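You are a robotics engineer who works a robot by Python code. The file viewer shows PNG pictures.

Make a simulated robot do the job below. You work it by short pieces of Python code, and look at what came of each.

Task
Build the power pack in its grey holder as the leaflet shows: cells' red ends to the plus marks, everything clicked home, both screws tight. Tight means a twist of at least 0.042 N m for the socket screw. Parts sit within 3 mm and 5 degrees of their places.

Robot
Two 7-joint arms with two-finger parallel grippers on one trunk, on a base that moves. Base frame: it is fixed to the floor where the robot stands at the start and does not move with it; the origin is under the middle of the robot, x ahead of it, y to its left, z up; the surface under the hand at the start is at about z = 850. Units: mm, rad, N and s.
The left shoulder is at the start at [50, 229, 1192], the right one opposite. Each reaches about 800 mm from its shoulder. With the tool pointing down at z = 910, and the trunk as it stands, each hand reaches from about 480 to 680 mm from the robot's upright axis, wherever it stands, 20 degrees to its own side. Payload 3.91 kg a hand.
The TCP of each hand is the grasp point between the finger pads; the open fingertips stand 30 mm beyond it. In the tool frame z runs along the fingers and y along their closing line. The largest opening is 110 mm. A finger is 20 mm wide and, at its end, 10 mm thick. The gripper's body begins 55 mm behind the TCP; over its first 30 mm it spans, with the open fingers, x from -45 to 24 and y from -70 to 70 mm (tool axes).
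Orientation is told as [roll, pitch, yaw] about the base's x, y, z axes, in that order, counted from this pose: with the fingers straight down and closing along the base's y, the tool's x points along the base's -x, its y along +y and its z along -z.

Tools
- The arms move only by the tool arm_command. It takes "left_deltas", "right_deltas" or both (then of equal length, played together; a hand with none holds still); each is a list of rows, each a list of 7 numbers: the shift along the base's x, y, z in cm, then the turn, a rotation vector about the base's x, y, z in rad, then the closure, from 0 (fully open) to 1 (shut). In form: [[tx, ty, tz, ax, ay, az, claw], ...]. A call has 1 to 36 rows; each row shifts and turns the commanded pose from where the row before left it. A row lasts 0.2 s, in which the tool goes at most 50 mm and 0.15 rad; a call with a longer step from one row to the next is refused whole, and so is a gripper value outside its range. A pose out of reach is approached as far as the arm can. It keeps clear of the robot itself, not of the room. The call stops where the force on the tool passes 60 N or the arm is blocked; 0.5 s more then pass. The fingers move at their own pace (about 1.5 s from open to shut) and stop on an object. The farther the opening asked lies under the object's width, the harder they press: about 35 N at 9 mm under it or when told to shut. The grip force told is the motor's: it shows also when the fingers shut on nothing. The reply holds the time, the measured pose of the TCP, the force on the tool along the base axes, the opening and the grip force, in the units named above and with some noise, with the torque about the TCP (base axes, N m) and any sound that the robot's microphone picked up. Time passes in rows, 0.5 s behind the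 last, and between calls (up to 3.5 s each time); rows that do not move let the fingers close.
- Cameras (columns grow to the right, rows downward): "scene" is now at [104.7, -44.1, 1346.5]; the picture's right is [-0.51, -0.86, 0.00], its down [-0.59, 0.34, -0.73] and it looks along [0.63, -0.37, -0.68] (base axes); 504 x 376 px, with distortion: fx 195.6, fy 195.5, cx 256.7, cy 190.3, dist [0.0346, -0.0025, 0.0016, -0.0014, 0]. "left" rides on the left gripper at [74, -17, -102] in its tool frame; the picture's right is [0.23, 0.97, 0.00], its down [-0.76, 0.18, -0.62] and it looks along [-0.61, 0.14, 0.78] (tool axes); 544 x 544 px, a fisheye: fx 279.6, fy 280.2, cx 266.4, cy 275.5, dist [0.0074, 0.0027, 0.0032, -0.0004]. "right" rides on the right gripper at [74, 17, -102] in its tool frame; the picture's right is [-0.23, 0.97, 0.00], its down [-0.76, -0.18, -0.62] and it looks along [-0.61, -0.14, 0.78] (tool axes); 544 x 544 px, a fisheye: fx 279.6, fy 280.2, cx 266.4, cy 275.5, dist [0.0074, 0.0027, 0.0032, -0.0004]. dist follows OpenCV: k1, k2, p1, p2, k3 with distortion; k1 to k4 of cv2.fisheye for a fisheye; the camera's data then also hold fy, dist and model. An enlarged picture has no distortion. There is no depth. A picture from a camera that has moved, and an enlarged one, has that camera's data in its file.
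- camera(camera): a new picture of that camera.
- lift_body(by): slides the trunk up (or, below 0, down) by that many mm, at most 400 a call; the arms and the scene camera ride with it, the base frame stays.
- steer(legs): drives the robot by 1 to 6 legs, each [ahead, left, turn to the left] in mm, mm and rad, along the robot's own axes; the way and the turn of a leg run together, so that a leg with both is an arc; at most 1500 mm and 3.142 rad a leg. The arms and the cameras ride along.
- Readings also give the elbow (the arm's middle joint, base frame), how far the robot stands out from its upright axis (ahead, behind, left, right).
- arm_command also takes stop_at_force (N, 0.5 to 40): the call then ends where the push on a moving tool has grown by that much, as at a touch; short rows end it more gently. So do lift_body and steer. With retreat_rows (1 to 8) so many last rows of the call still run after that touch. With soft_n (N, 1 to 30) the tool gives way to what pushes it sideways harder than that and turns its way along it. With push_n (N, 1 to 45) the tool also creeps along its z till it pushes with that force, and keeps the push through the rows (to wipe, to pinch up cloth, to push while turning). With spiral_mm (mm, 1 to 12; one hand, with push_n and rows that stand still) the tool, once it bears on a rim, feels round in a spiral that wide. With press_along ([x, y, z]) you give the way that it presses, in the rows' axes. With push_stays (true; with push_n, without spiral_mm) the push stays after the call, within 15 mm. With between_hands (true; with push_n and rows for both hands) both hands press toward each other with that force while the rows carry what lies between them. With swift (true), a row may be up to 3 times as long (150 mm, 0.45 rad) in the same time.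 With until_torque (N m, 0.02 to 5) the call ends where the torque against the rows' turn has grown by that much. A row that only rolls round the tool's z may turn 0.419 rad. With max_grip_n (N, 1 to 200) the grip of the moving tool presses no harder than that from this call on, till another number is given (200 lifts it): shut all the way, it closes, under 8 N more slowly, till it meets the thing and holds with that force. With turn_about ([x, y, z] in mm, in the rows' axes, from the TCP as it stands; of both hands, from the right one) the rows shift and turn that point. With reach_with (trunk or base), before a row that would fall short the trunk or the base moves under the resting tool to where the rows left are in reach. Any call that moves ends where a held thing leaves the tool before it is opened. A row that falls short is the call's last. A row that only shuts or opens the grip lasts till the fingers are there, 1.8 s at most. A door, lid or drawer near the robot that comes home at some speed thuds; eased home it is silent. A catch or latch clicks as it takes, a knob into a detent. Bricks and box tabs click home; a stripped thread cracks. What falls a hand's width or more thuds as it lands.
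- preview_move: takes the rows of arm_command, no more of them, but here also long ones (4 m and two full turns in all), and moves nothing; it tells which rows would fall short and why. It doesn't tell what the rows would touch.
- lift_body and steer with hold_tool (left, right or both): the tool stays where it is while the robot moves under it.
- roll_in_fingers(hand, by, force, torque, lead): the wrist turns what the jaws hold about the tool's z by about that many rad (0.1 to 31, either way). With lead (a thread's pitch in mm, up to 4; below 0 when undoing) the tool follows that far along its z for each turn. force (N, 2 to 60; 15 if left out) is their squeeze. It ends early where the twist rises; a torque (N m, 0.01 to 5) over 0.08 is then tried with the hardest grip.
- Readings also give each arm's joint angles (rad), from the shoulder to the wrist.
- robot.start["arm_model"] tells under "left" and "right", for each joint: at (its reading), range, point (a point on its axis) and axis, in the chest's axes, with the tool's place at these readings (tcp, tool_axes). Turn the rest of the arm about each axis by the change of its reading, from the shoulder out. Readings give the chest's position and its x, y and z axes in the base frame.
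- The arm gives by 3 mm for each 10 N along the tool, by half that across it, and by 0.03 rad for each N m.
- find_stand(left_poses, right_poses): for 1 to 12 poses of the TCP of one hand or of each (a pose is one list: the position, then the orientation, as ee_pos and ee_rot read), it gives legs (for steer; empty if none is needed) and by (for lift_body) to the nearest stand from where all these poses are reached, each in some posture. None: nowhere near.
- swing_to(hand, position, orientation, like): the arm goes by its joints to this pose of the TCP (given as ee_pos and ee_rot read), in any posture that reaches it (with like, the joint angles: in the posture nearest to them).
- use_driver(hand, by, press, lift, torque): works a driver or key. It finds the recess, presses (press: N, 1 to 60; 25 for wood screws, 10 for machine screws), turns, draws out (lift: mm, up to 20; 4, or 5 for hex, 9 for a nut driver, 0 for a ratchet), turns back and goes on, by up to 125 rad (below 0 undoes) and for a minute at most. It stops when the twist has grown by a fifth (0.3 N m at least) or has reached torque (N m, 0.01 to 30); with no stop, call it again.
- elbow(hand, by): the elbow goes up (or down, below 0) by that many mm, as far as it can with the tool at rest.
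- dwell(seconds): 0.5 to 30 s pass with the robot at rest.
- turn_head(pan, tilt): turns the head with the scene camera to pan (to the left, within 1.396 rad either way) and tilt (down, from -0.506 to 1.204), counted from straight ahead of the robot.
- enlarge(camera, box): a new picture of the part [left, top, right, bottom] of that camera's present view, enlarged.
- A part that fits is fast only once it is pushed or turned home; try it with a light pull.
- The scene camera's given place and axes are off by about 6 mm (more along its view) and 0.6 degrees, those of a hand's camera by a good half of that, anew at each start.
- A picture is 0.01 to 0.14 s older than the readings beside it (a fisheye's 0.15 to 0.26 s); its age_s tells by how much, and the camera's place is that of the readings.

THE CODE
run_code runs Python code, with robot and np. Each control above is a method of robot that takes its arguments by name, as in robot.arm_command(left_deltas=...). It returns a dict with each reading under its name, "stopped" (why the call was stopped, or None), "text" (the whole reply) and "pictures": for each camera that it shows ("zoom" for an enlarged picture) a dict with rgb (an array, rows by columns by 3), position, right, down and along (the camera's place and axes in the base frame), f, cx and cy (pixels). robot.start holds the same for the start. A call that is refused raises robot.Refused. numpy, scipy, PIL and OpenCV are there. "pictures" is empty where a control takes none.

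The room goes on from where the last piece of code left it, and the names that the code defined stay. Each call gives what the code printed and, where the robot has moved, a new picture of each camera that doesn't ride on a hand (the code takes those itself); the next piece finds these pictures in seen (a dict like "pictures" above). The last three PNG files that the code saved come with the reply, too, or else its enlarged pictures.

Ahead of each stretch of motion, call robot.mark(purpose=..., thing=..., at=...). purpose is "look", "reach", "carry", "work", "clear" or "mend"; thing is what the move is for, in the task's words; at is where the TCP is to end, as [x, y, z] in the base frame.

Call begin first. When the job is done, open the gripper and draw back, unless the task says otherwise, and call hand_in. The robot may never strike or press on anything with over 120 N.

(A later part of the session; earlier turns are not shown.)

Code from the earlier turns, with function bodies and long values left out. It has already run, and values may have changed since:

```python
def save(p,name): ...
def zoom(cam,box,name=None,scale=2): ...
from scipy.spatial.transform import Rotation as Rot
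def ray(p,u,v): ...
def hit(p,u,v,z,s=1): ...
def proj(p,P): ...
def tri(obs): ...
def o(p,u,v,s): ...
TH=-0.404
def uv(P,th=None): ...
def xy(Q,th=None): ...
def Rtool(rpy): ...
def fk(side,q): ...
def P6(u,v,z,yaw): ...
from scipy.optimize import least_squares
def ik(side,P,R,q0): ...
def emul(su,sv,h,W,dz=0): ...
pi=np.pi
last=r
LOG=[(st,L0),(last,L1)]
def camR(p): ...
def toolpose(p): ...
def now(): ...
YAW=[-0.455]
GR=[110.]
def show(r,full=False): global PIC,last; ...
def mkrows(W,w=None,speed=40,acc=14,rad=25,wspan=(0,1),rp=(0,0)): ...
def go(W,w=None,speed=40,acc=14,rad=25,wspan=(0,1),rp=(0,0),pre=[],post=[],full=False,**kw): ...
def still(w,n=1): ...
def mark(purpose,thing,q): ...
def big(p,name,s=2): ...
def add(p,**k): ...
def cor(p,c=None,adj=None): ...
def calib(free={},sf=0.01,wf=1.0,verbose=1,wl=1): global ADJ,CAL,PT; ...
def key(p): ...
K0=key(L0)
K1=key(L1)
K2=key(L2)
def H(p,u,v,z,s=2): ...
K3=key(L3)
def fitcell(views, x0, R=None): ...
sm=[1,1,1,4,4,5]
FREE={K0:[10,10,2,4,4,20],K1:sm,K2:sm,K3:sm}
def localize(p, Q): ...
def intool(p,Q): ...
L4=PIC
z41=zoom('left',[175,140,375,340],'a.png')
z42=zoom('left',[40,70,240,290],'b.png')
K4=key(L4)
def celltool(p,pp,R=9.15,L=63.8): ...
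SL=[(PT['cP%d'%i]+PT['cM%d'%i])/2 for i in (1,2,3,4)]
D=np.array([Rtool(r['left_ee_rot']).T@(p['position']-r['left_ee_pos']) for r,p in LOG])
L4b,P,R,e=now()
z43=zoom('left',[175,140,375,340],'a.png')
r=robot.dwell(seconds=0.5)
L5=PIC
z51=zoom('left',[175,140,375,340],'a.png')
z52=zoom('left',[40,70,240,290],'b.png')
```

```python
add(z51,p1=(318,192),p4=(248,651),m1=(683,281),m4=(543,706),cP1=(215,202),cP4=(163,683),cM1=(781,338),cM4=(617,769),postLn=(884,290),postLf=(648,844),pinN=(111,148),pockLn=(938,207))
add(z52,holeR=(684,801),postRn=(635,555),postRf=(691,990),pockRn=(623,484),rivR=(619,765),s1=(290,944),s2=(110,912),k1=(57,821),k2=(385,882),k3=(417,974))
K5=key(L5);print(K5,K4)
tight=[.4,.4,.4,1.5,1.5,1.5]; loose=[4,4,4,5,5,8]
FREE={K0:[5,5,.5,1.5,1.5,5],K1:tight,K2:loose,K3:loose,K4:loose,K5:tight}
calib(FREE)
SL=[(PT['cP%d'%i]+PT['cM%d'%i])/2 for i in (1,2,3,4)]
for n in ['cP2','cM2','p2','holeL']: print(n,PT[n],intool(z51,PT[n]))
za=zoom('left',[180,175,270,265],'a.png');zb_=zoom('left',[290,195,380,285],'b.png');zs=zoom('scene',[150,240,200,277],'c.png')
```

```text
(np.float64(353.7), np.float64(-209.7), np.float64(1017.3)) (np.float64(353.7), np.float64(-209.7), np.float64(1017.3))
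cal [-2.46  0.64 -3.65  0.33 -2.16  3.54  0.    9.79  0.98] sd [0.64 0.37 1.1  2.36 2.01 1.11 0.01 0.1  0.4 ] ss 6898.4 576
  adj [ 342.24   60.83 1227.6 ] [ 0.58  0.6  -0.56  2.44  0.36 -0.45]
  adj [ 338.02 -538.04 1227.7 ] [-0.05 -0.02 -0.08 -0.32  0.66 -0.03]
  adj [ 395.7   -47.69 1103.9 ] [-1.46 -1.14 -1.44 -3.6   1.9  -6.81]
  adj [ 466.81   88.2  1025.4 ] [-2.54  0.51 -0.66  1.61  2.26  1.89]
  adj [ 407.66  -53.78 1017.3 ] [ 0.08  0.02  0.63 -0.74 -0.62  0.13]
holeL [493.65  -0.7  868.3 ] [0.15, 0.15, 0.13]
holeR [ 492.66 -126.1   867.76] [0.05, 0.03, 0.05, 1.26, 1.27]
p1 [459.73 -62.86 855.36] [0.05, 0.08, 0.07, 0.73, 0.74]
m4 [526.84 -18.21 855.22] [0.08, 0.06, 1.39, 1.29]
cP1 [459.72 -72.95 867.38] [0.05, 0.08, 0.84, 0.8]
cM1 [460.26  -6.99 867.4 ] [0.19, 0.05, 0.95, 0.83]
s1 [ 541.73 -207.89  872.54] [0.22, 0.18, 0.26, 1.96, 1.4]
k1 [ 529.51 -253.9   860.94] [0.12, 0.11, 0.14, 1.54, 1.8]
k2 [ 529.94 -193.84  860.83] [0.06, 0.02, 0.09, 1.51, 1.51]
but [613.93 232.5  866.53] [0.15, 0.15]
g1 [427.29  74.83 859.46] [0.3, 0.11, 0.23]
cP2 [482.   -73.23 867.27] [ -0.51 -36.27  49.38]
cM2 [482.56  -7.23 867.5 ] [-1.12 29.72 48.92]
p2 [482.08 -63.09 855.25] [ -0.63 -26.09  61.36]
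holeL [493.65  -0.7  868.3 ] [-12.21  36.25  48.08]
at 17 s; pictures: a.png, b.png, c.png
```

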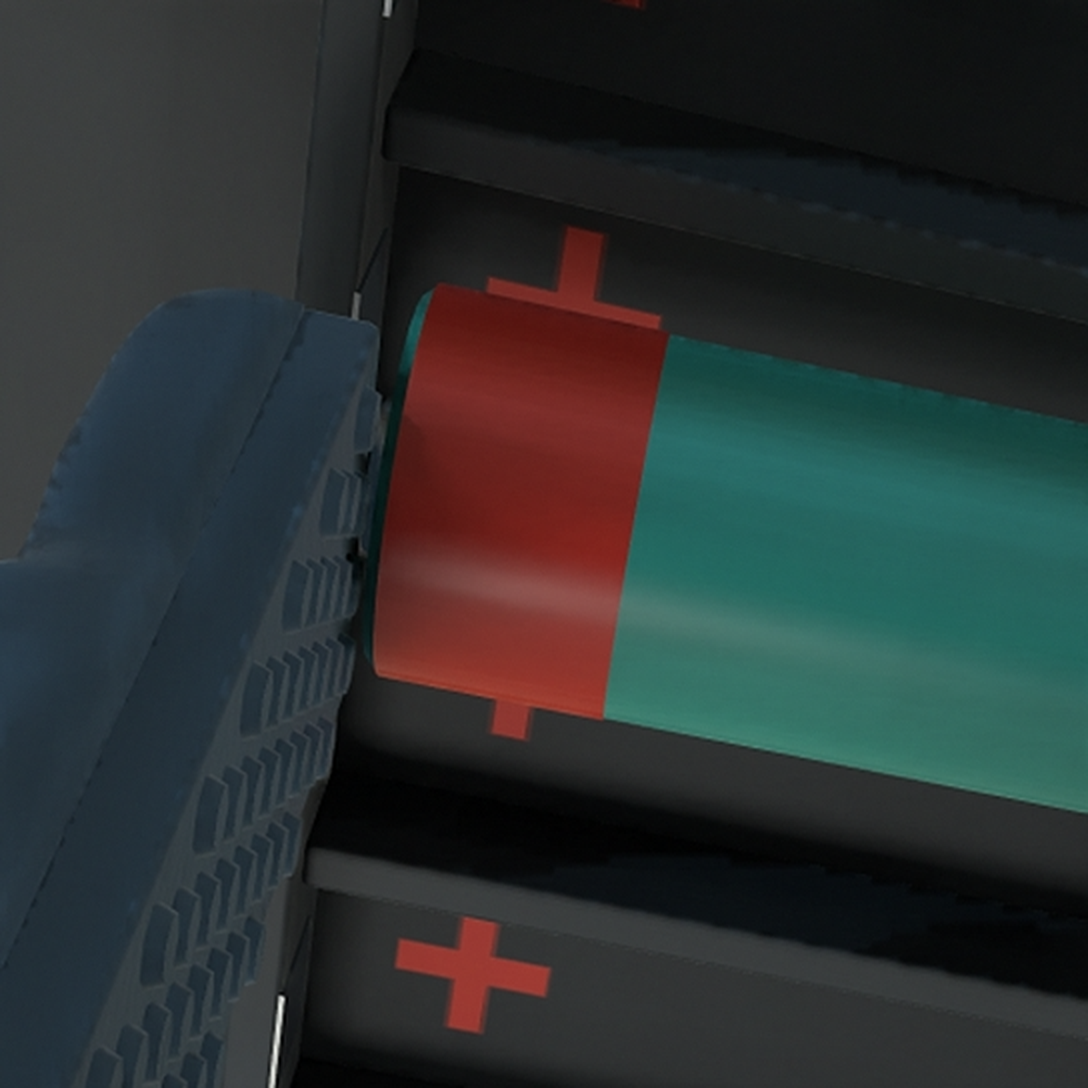

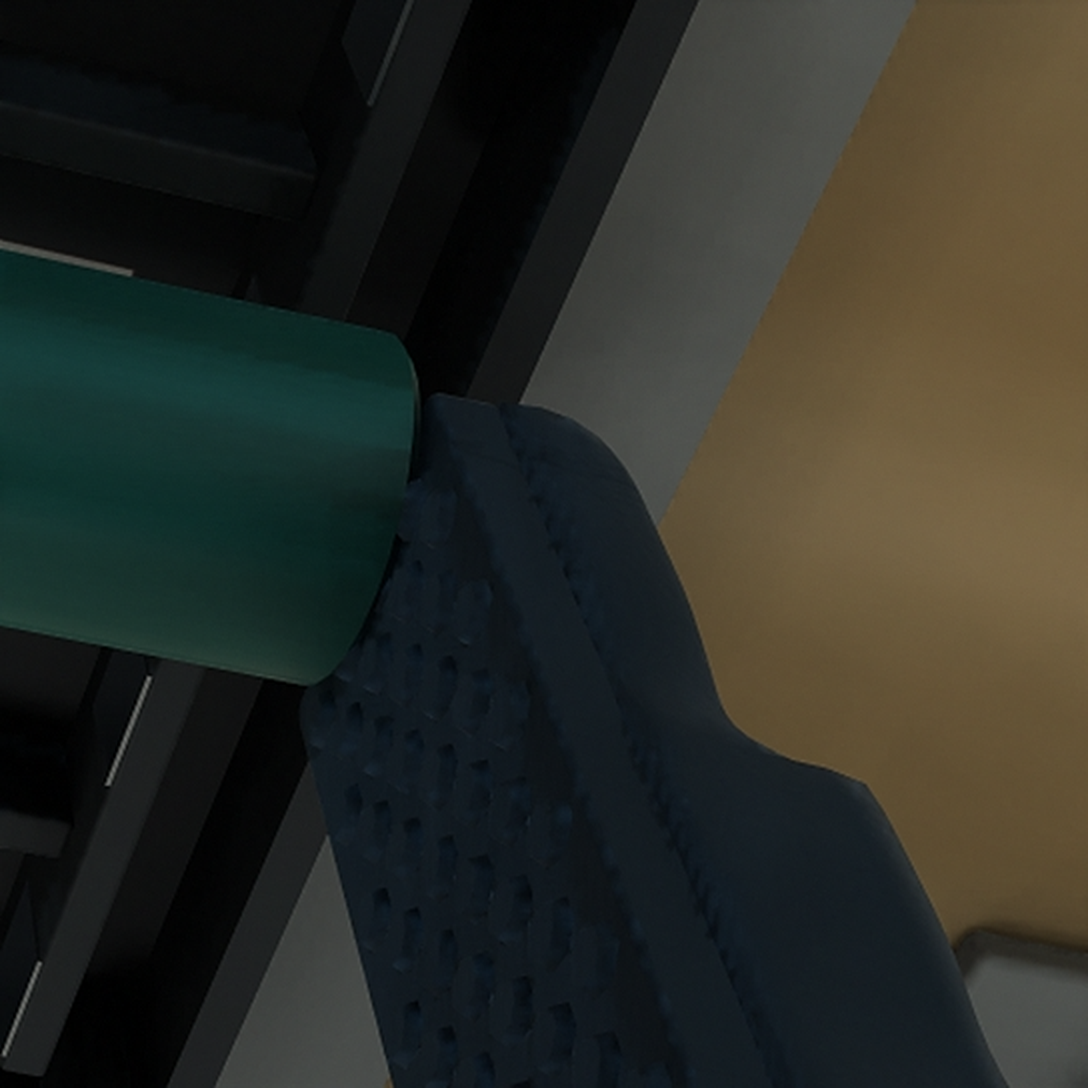

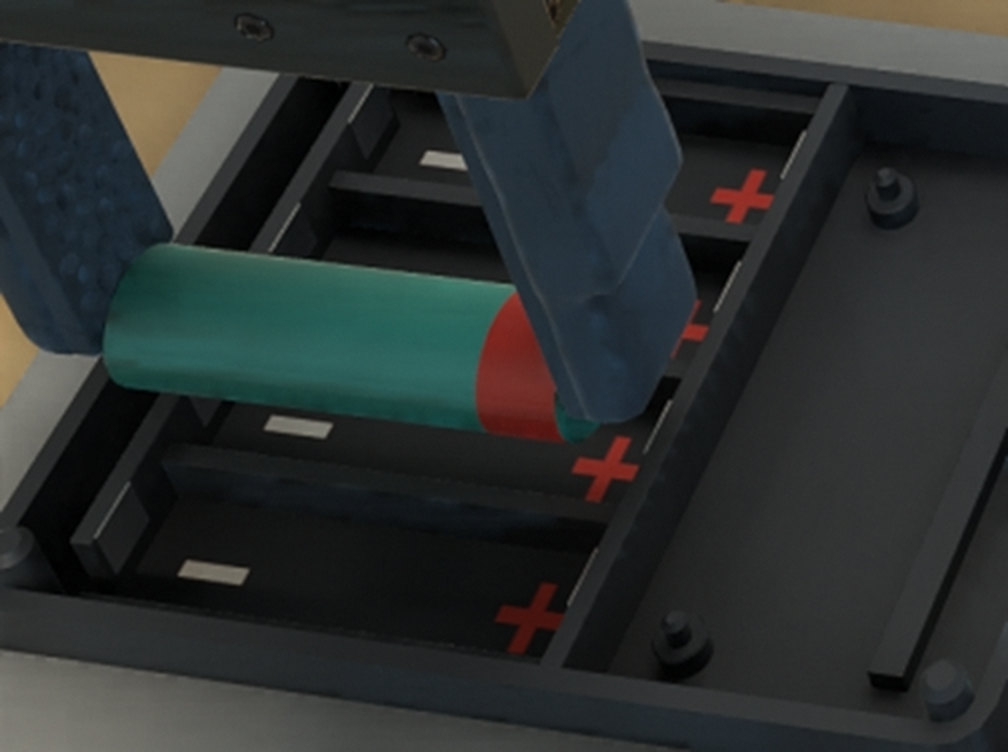

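```python
_key=key
def key(p): return p['tag'] if 'tag' in p else _key(p)
def tagit(p,cam): p['tag']=(float(last['time_s']),0. if cam=='left' else 1.,0.); return p
_zoom=zoom;_now=now
def zoom(cam,box,name=None,scale=2): return tagit(_zoom(cam,box,name,scale),cam)
def now():
    p,P,R,e=_now(); return tagit(p,'left'),P,R,e
for p in (L5,z51,z52,za,zb_): tagit(p,'left')
K5=key(L5)
FREE={K0:[5,5,.5,1.5,1.5,5],K1:tight,K2:loose,K3:loose,K4:loose,K5:tight}
calib(FREE)
def pnp(p,obs,model,prior=(10,10,10,20,20,20),base=None,s=2,quiet=False):
    # returns world adjustment of the camera of picture p
    b=p if base is None else base
    def mk(a):
        q=dict(b);q['position']=np.array(b['position'])+a[:3];q['right'],q['down'],q['along']=(Rot.from_rotvec(a[3:]/1000).as_matrix()@camR(b)).T;return q
    def f(a):
        q=mk(a); return np.r_[np.concatenate([(proj(q,xy(model[n]))[0]+.5)*s-.5-np.array(ob) for n,ob in obs.items()]),a/np.array(prior)]
    r=least_squares(f,np.zeros(6),loss='soft_l1')
    if not quiet: print('pnp',r.x,'res',r.fun[:-6].round(1))
    return r.x,mk(r.x)
SADJ,zsq=pnp(zs,dict(p2=(605,469),p4=(742,196),m1=(214,573),m2=(298,427),pinN=(675,617),pinF=(886,173),postRn=(944,682),postLn=(8,541)),PT)
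q5=cor(z51)
def f(x):
    c=xy([x[0],-37,x[1]]);a=xy([0.0,1,0]);res=[]
    for q,(u,v) in [(zsq,(170,244)),(zsq,(510,284)),(zsq,(140,390)),(zsq,(555,441)),(q5,(232,353)),(q5,(204,520)),(q5,(788,476)),(q5,(749,627))]:
        d=ray(*o(q,u,v,2));n=np.cross(d,a);n/=np.linalg.norm(n);res.append(abs((q['position']-c)@n)-x[2])
    return res
s=least_squares(f,[481,882,9.2]);print(s.x,s.fun,intool(z51,[s.x[0],-37,s.x[1]]))
for n in ['cP2','cM2','p2','holeL']: print(n,PT[n],intool(z51,PT[n]))
SL=[(PT['cP%d'%i]+PT['cM%d'%i])/2 for i in (1,2,3,4)]
```

```text
cal [-2.48  0.75 -3.84  1.18 -2.76  3.71  0.    9.8   1.02] sd [0.63 0.35 1.06 2.29 1.93 1.08 0.01 0.1  0.39] ss 210.6 582
  adj [ 342.24   60.83 1227.6 ] [ 0.83  0.81 -0.05  1.18  0.48 -0.79]
  adj [ 338.02 -538.04 1227.7 ] [ 0.04 -0.02  0.01  0.01 -0.38 -0.15]
  adj [ 395.7   -47.69 1103.9 ] [-1.69 -0.77 -0.44 -5.35  1.   -7.32]
  adj [ 466.81   88.2  1025.4 ] [-3.    0.26  0.37  0.35  1.27  1.69]
  adj [ 407.66  -53.78 1017.3 ] [-0.06 -0.36  4.27  0.54 -0.73  0.06]
  adj [15.54  6.64  0.  ] [-0.01  0.02 -0.01 -0.91  0.15  0.01]
holeL [493.31  -0.99 870.07] [0.15, 0.15, 0.14]
holeR [ 492.27 -126.15  869.61] [0.04, 0.06, 0.04, 0.03, 0.03]
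p1 [459.45 -63.01 857.19] [0.04, 0.07, 0.07, 0.04, 0.09]
m4 [526.45 -18.49 856.99] [0.07, 0.05, 0.04, 0.03]
cP1 [459.47 -73.09 869.05] [0.05, 0.06, 0.06, 0.06]
cM1 [460.01  -7.22 869.18] [0.18, 0.07, 0.04, 0.08]
s1 [ 541.66 -208.39  873.76] [0.21, 0.16, 0.22, 0.25, 0.25]
k1 [ 529.35 -254.4   862.27] [0.12, 0.11, 0.15, 0.22, 0.13]
k2 [ 529.88 -194.33  862.02] [0.11, 0.02, 0.1, 0.1, 0.05]
but [613.38 231.4  868.05] [0.09, 0.09]
g1 [427.19  74.38 861.11] [0.3, 0.11, 0.23]
pnp [14.94  1.17 -2.28 -5.76  7.52 -9.35] res [ 3.9 -0.5  1.5  0.2 -0.2 -1.6  0.  -1.8  0.1  3.8 -3.4  1.7 -0.2 -1.3
 -0.7  4.4]
[480.47 882.61   9.23] [-0.08  0.29  0.22 -0.16  0.06  0.03 -0.12 -0.24] [ 0.85  0.01 33.22]
cP2 [481.62 -73.32 869.17] [ -0.31 -36.26  46.8 ]
cM2 [482.24  -7.49 869.29] [-0.96 29.57 46.42]
p2 [481.74 -63.24 857.11] [ -0.47 -26.13  58.82]
holeL [493.31  -0.99 870.07] [-12.04  36.06  45.59]
at 17 s; pictures: none, as the robot has not moved
```

```python
def cur():
    p,P,R,e=now(); y=e[2]-TH; y+=2*pi*np.round((YAW[0]-y)/(2*pi)); return np.r_[uv(P),y]
c=cur(); A=c+[1.5,-3.65,-1.5,-0.006]
mark('carry','first cell',A); go([A],speed=5,acc=3,post=still(0,2))
print(A,cur())
B=cur();B[2]=899;B[:2]=A[:2]
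mark('work','first cell',B); r=go([B],speed=3,acc=3,stop_at_force=5)
zs=zoom('scene',[150,240,200,277],'c.png')
```

```text
t 17.8 uvz [484.68 -40.43 915.1 ] read [484.77 -40.82 915.6 ] rp [-0.0033, -0.0007] yaw -0.0094 F [1.2, 0.2, -0.1] T [0.01, 0.03, 0.02] w 63.6 34.9 stop: None
    ['left_mean force: [0.51, 0.17, -0.64]', 'right_mean force: [0.19, -0.15, -0.08]', "left joints allow a turn about the tool's z of: [3.84, -2.094]"]
[482.91 -40.46 914.34  -0.01] [484.68 -40.43 915.1   -0.01]
t 19.6 uvz [483.55 -40.05 905.01] read [482.38 -40.32 905.4 ] rp [-0.0025, -0.0035] yaw -0.0077 F [0.5, 1.1, -1.5] T [0.04, -0.02, -0.02] w 63.6 35.2 stop: stopped in row 6 (left hand): the force on the tool changed by as much as was asked; the commanded pose now lies on the row's line, as far along as the tool got
    ["left joints allow a turn about the tool's z of: [3.84, -2.094]", "stopped in row 6 (left hand): the force on the tool changed by as much as was asked; the commanded pose now lies on the row's line, as far along as the tool got"]
at 20 s; pictures: scene, c.png
```

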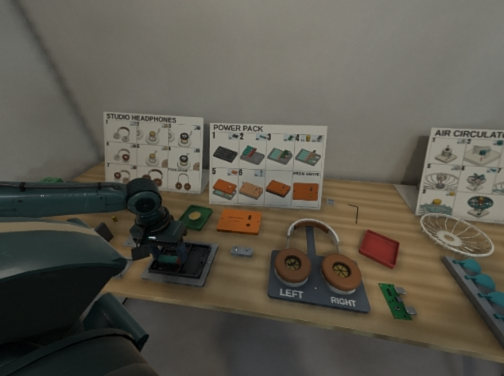

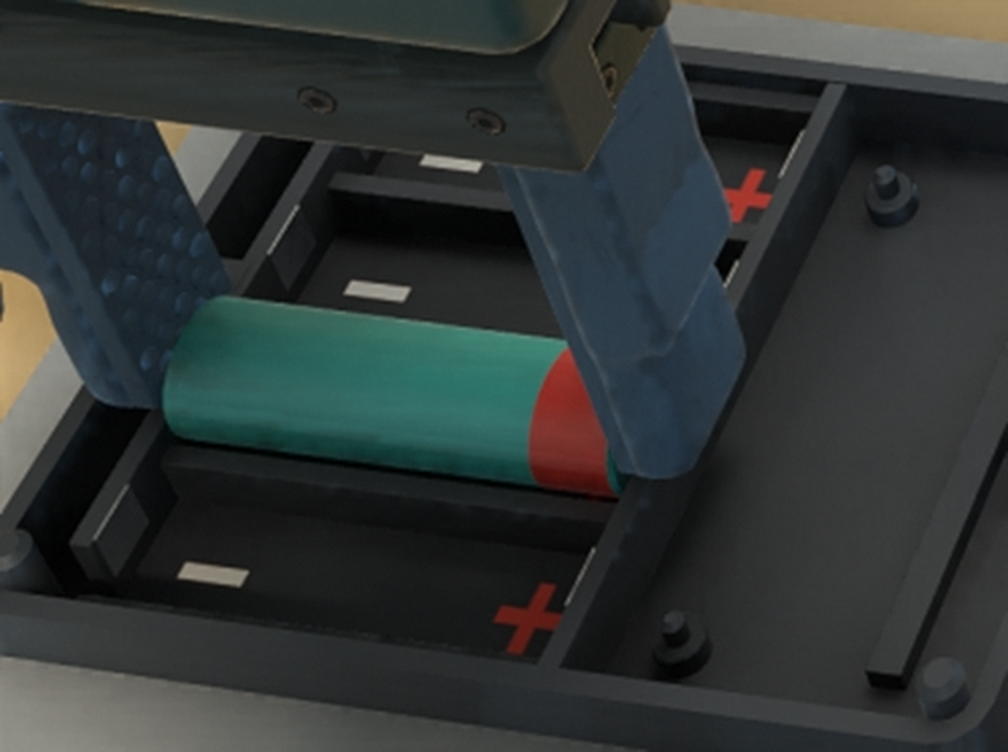

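```python
B=cur();B[0]-=1.0;B[2]=893
mark('work','first cell',B); r=go([B],speed=2,acc=2,stop_at_force=18)
r=robot.dwell(seconds=0.5);show(r)
zoom('left',[175,140,375,340],'a.png');zs=zoom('scene',[150,240,200,277],'c.png')
```

```text
t 21.9 uvz [482.27 -41.9  900.12] read [481.92 -42.04 899.8 ] rp [0.0036, -0.0049] yaw -0.0064 F [0.3, -0.3, 1.1] T [0.04, -0.02, -0.02] w 64.0 35.1 stop: stopped in row 7 (left hand): the force on the tool changed by as much as was asked; the commanded pose now lies on the row's line, as far along as the tool got
    ["left joints allow a turn about the tool's z of: [3.84, -2.094]", 'heard: snap', "stopped in row 7 (left hand): the force on the tool changed by as much as was asked; the commanded pose now lies on the row's line, as far along as the tool got"]
t 22.4 uvz [482.22 -42.48 900.4 ] read [481.98 -41.91 899.9 ] rp [0.0016, 0.0017] yaw -0.005 F [1.8, -0.8, -1.3] T [0.03, -0.1, 0.03] w 63.9 35.2 stop: None
    ['left_mean force: [0.82, -0.51, 0.42]', 'right_mean force: [0.22, 0.01, -0.06]']
at 22 s; pictures: scene, a.png, c.png
```

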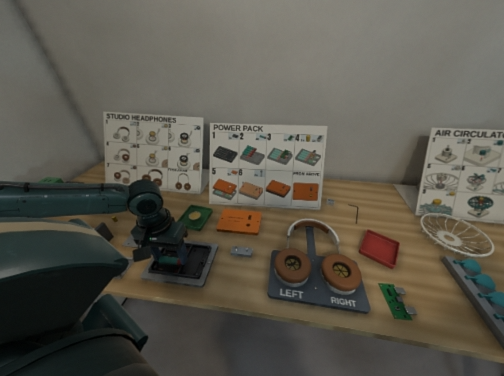

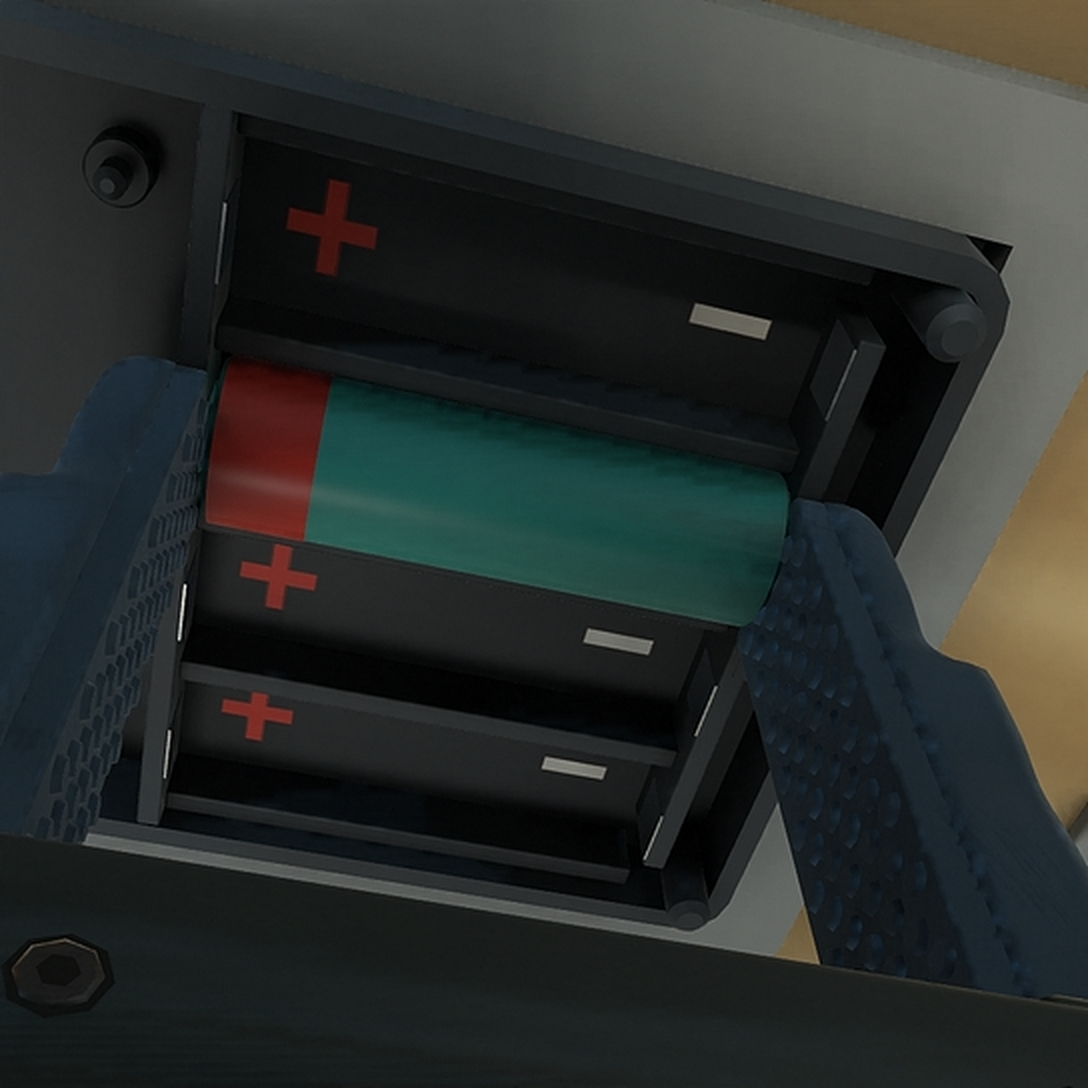

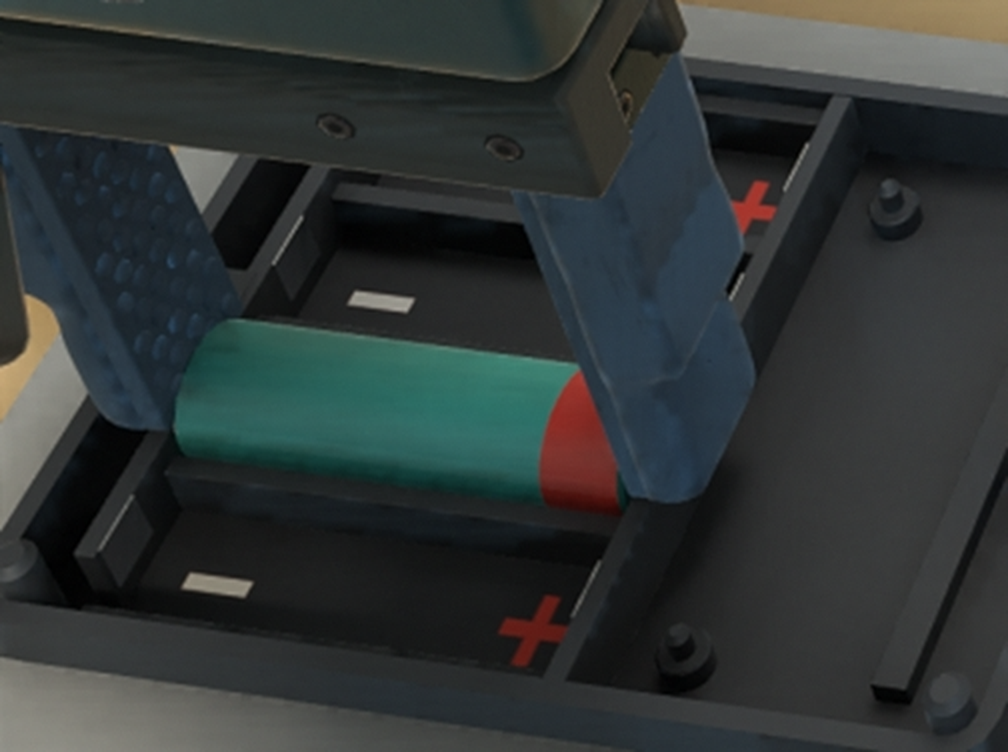

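```python
zbefore=zoom('left',[175,140,375,340])
B=cur();B[2]+=2.5
mark('work','first cell',B)
r=robot.arm_command(left_deltas=[[0,0,.125,0,0,0,1]]*2+still(0,3));show(r)
zafter=zoom('left',[175,140,375,340],'a.png')
```

```text
t 23.4 uvz [482.78 -41.29 901.18] read [483.83 -41.66 900.6 ] rp [0.0016, 0.0007] yaw -0.0061 F [3.3, -1.0, -2.2] T [-0.06, -0.14, 0.02] w 63.9 35.0 stop: None
    ['left_mean force: [2.64, -0.62, -1.9]', 'right_mean force: [0.21, -0.16, -0.46]', "left joints allow a turn about the tool's z of: [3.84, -2.094]"]
at 23 s; pictures: scene, a.png
```

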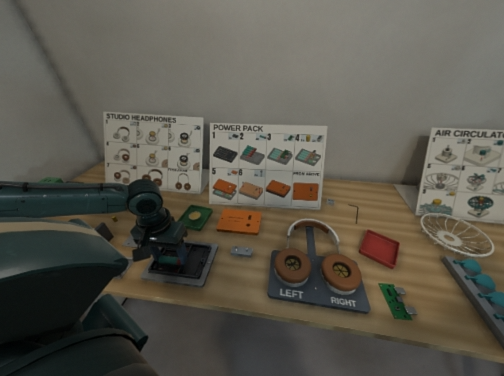

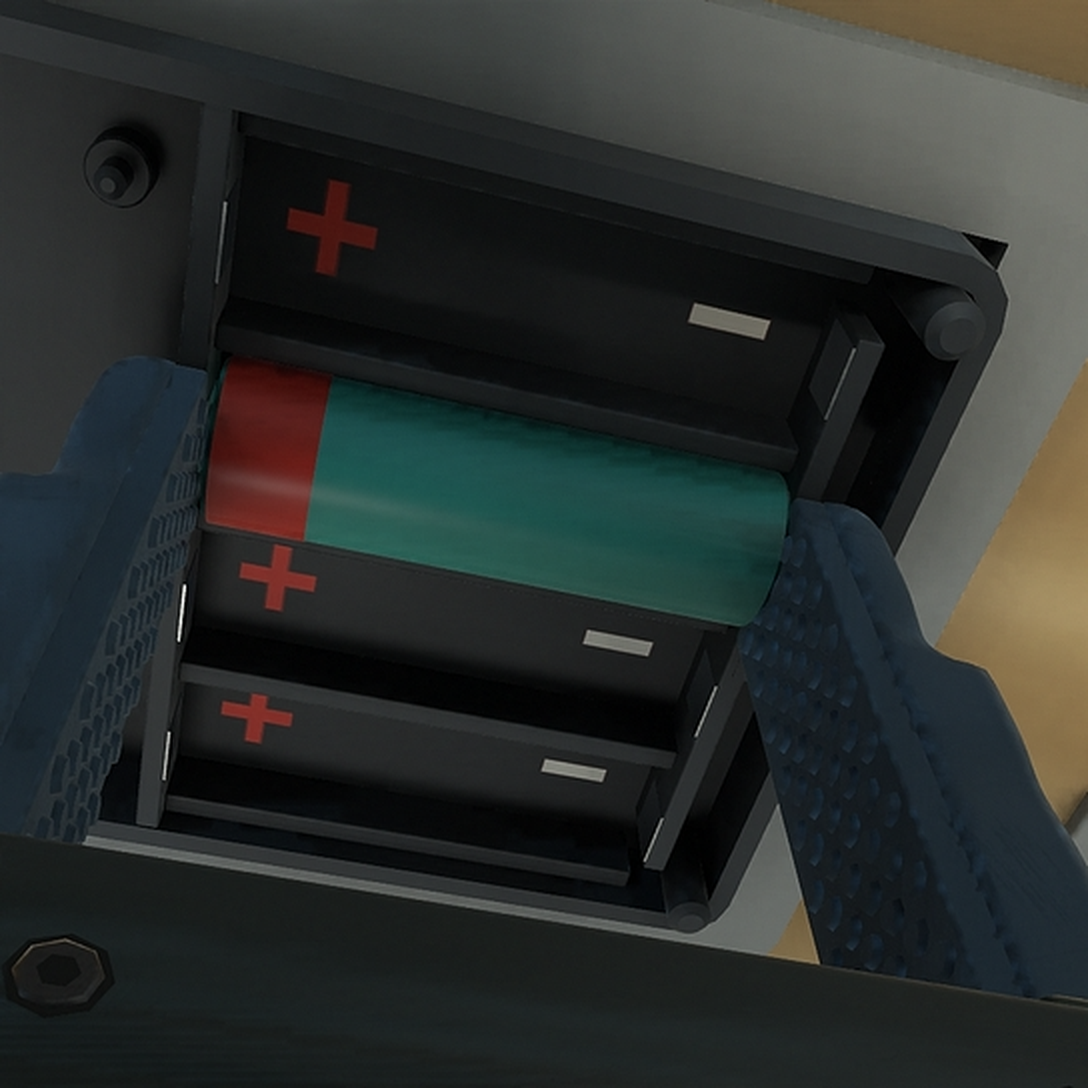

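```python
CMD=np.array([481.9,-40.9,902.0,-0.006,0.,0.])  # u v z yaw roll pitch
def cur6():
    p,P,R,e=now(); y=e[2]-TH; y+=2*pi*np.round((YAW[0]-y)/(2*pi)); return np.r_[uv(P),y,e[:2]]
def mkrows(W,w=None,speed=40,acc=14,rad=25,wspan=(0,1),rp=None):
    K=40/0.14; e=CMD[4:].copy(); rp=e if rp is None else rp
    Q=np.array([CMD[:4]]+[list(x) for x in W],float); Q[:,3]*=K
    pts=[Q[0]]
    for i in range(1,len(Q)-1):
        a,b,c=Q[i-1],Q[i],Q[i+1]; la,lc=np.linalg.norm(a-b),np.linalg.norm(c-b)
        A=b+(a-b)/la*min(rad,la*.5);C=b+(c-b)/lc*min(rad,lc*.5)
        for t in np.linspace(0,1,9): pts.append((1-t)**2*A+2*t*(1-t)*b+t*t*C)
    pts.append(Q[-1]);pts=np.array(pts);d=np.diff(pts,axis=0)
    s=np.r_[0,np.cumsum(np.maximum(np.linalg.norm(d[:,:3],axis=1),abs(d[:,3]))+1e-9)]
    n=1
    while True:
        v=np.minimum(speed,np.minimum(np.arange(1,n+1),np.arange(n,0,-1))*acc)
        if v.sum()>=s[-1]: break
        n+=1
    ss=np.r_[0,np.cumsum(v)]/v.sum()*s[-1]
    X=np.stack([np.interp(ss,s,pts[:,k]) for k in range(4)],1)
    w0=GR[0]; w1=w0 if w is None else w; rows=[];Rp=Rtool([e[0],e[1],CMD[3]+TH])
    for i in range(1,n+1):
        f=i/n; Rn=Rtool([e[0]+(rp[0]-e[0])*f,e[1]+(rp[1]-e[1])*f,X[i,3]/K+TH])
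        rv=Rot.from_matrix(Rn@Rp.T).as_rotvec();Rp=Rn
        wi=w1 if f>wspan[0] else w0
        rows.append([float(x) for x in np.r_[xy(X[i,:3]-X[i-1,:3])/10,rv,np.clip(1-wi/110,0,1)]])
    return rows,np.r_[W[-1],rp]
def go(W,w=None,speed=40,acc=12,rad=25,wspan=(0,1),rp=None,pre=[],post=[],settle=0,full=False,blend=0.25,**kw):
    global CMD
    if pre: GR[0]=110*(1-pre[-1][6])
    rows,end=mkrows(W,w,speed,acc,rad,wspan,rp); rows=pre+rows
    rows=rows+[[0,0,0,0,0,0,rows[-1][6]]]*settle+post
    r=robot.arm_command(left_deltas=rows,**kw); YAW[0]=end[3];GR[0]=110*(1-rows[-1][6]); show(r,full)
    CMD=end.copy(); a=cur6()
    if r['stopped'] or 'push_n' in kw:
        CMD[2]=a[2]
        if np.linalg.norm(a[:2]-CMD[:2])>4: CMD=a
    elif 'stop_at_force' not in kw: print('    err',(a-CMD)[:3],((a-CMD)[3:]*1000)); CMD+=blend*(a-CMD)
    return r
_show=show
def show(r,full=False):
    r=dict(r); r['text']='\n'.join(l for l in r['text'].split('\n') if not l.startswith(('right_mean','stopped in')) and (full or 'joints allow' not in l))
    if r['stopped']: r['stopped']=r['stopped'][:200].split('; the commanded')[0]
    _show(r,full)
T=(576.2,101.3,897.6,-0.008)
mark('reach','second cell',T)
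go([(482,-41,935,-0.006),(576.2,101.3,935,-0.008),T],pre=still(76),settle=2,rp=(0,0))
z=zoom('left',[175,140,375,340],'a.png')
```

```text
t 26.3 uvz [577.79 101.4  896.18] read [577.55 101.62 896.9 ] rp [0.0009, 0.0005] yaw -0.0084 F [0.1, 0.6, 0.1] T [-0.02, -0.02, 0.01] w 75.6 0.1 stop: None
    ['left_mean force: [0.36, -0.13, 0.0]']
    err [ 1.59  0.1  -1.42] [-0.44  0.88  0.5 ]
at 26 s; pictures: scene, a.png
```

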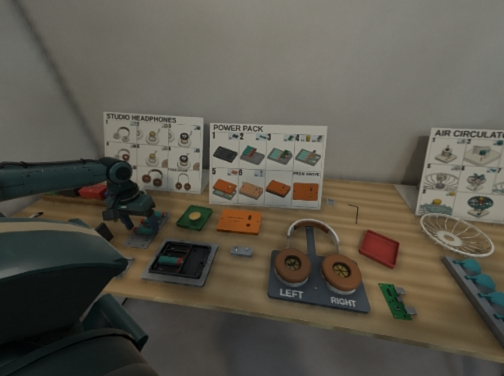

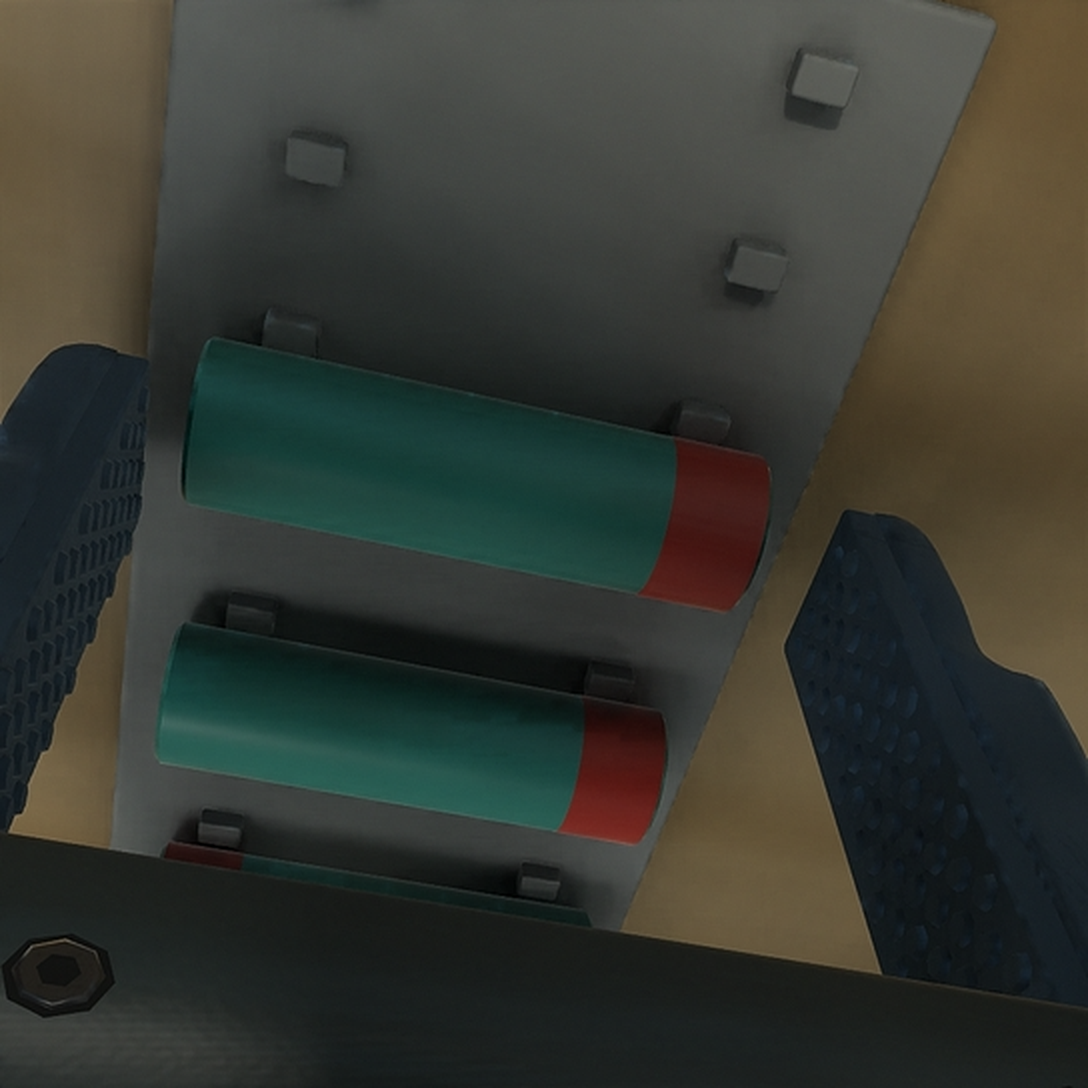

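```python
print(celltool(z51,[(232,353),(204,520),(788,476),(749,627)],9.2,64.6))
x,_=celltool(z,[(210,337),(184,500),(768,457),(731,612)],9.2,64.6);print(x)
x3,_=celltool(z,[(184,622),(157,761),(664,712),(638,845)],9.2,64.6);print(x3)
P,R=toolpose(z);C2=uv(P+R@x[:3]);C3=uv(P+R@x3[:3]);print(C2,C3)
A=CMD[:4]+[-1.3,-0.8,0.4,0]
mark('reach','second cell',A);go([A],post=still(0))
zg2=zoom('left',[175,140,375,340],'b.png')
S=SL[2]+[-0.3,-0.7,0];T=(S[0],S[1],916.5,-0.008-pi)
print(robot.preview_move(left_deltas=mkrows([(A[0],A[1],935,A[3]),(S[0],S[1],935,T[3]+.25),T])[0])['text'])
mark('carry','second cell',T);go([(A[0],A[1],935,A[3]),(S[0],S[1],935,T[3]+.25),T],settle=2,rad=20,full=True)
L6=PIC;z61=zoom('left',[175,140,375,340],'a.png');z62=zoom('left',[300,100,500,300],'c.png')
```

```text
([1.086, 1.009, 32.844, -0.005, 0.005], array([-0.  ,  0.02,  0.06, -0.06, -0.13,  0.16, -0.19, -0.12,  0.05]))
[2.06, -1.668, 34.174, 0.004, -0.011]
[14.14, -3.149, -16.102, -0.711, 0.827]
[575.7   99.78 862.  ] [563.64  98.35 912.28]
t 27.4 uvz [576.41  99.76 898.23] read [575.24  99.65 897.  ] rp [0.0021, 0.0014] yaw -0.0073 F [0.3, -0.1, -0.1] T [-0.03, 0.0, 0.01] w 63.9 34.6 stop: None
    err [ 1.11 -0.76  0.59] [0.84 1.92 1.27]
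every row is in reach
t 33.1 uvz [503.44 -41.72 916.45] read [502.35 -42.01 916.7 ] rp [0.0059, -0.0006] yaw -3.1469 F [-0.7, 0.0, -1.1] T [-0.01, -0.01, -0.02] w 63.9 34.9 stop: None
    ['left_mean force: [-0.03, -0.39, -0.52]', "left joints allow a turn about the tool's z of: [0.698, -5.236]"]
    q [1.358, 1.803, -1.717, 2.189, 1.403, -1.251, -2.279] elbow [ 302.96  160.84 1201.7 ] chest [-62.1, -320.0, 1194.8]
    err [-0.31 -0.44 -0.05] [ 2.69  5.25 -1.04]
at 33 s; pictures: scene, b.png, a.png, c.png
```

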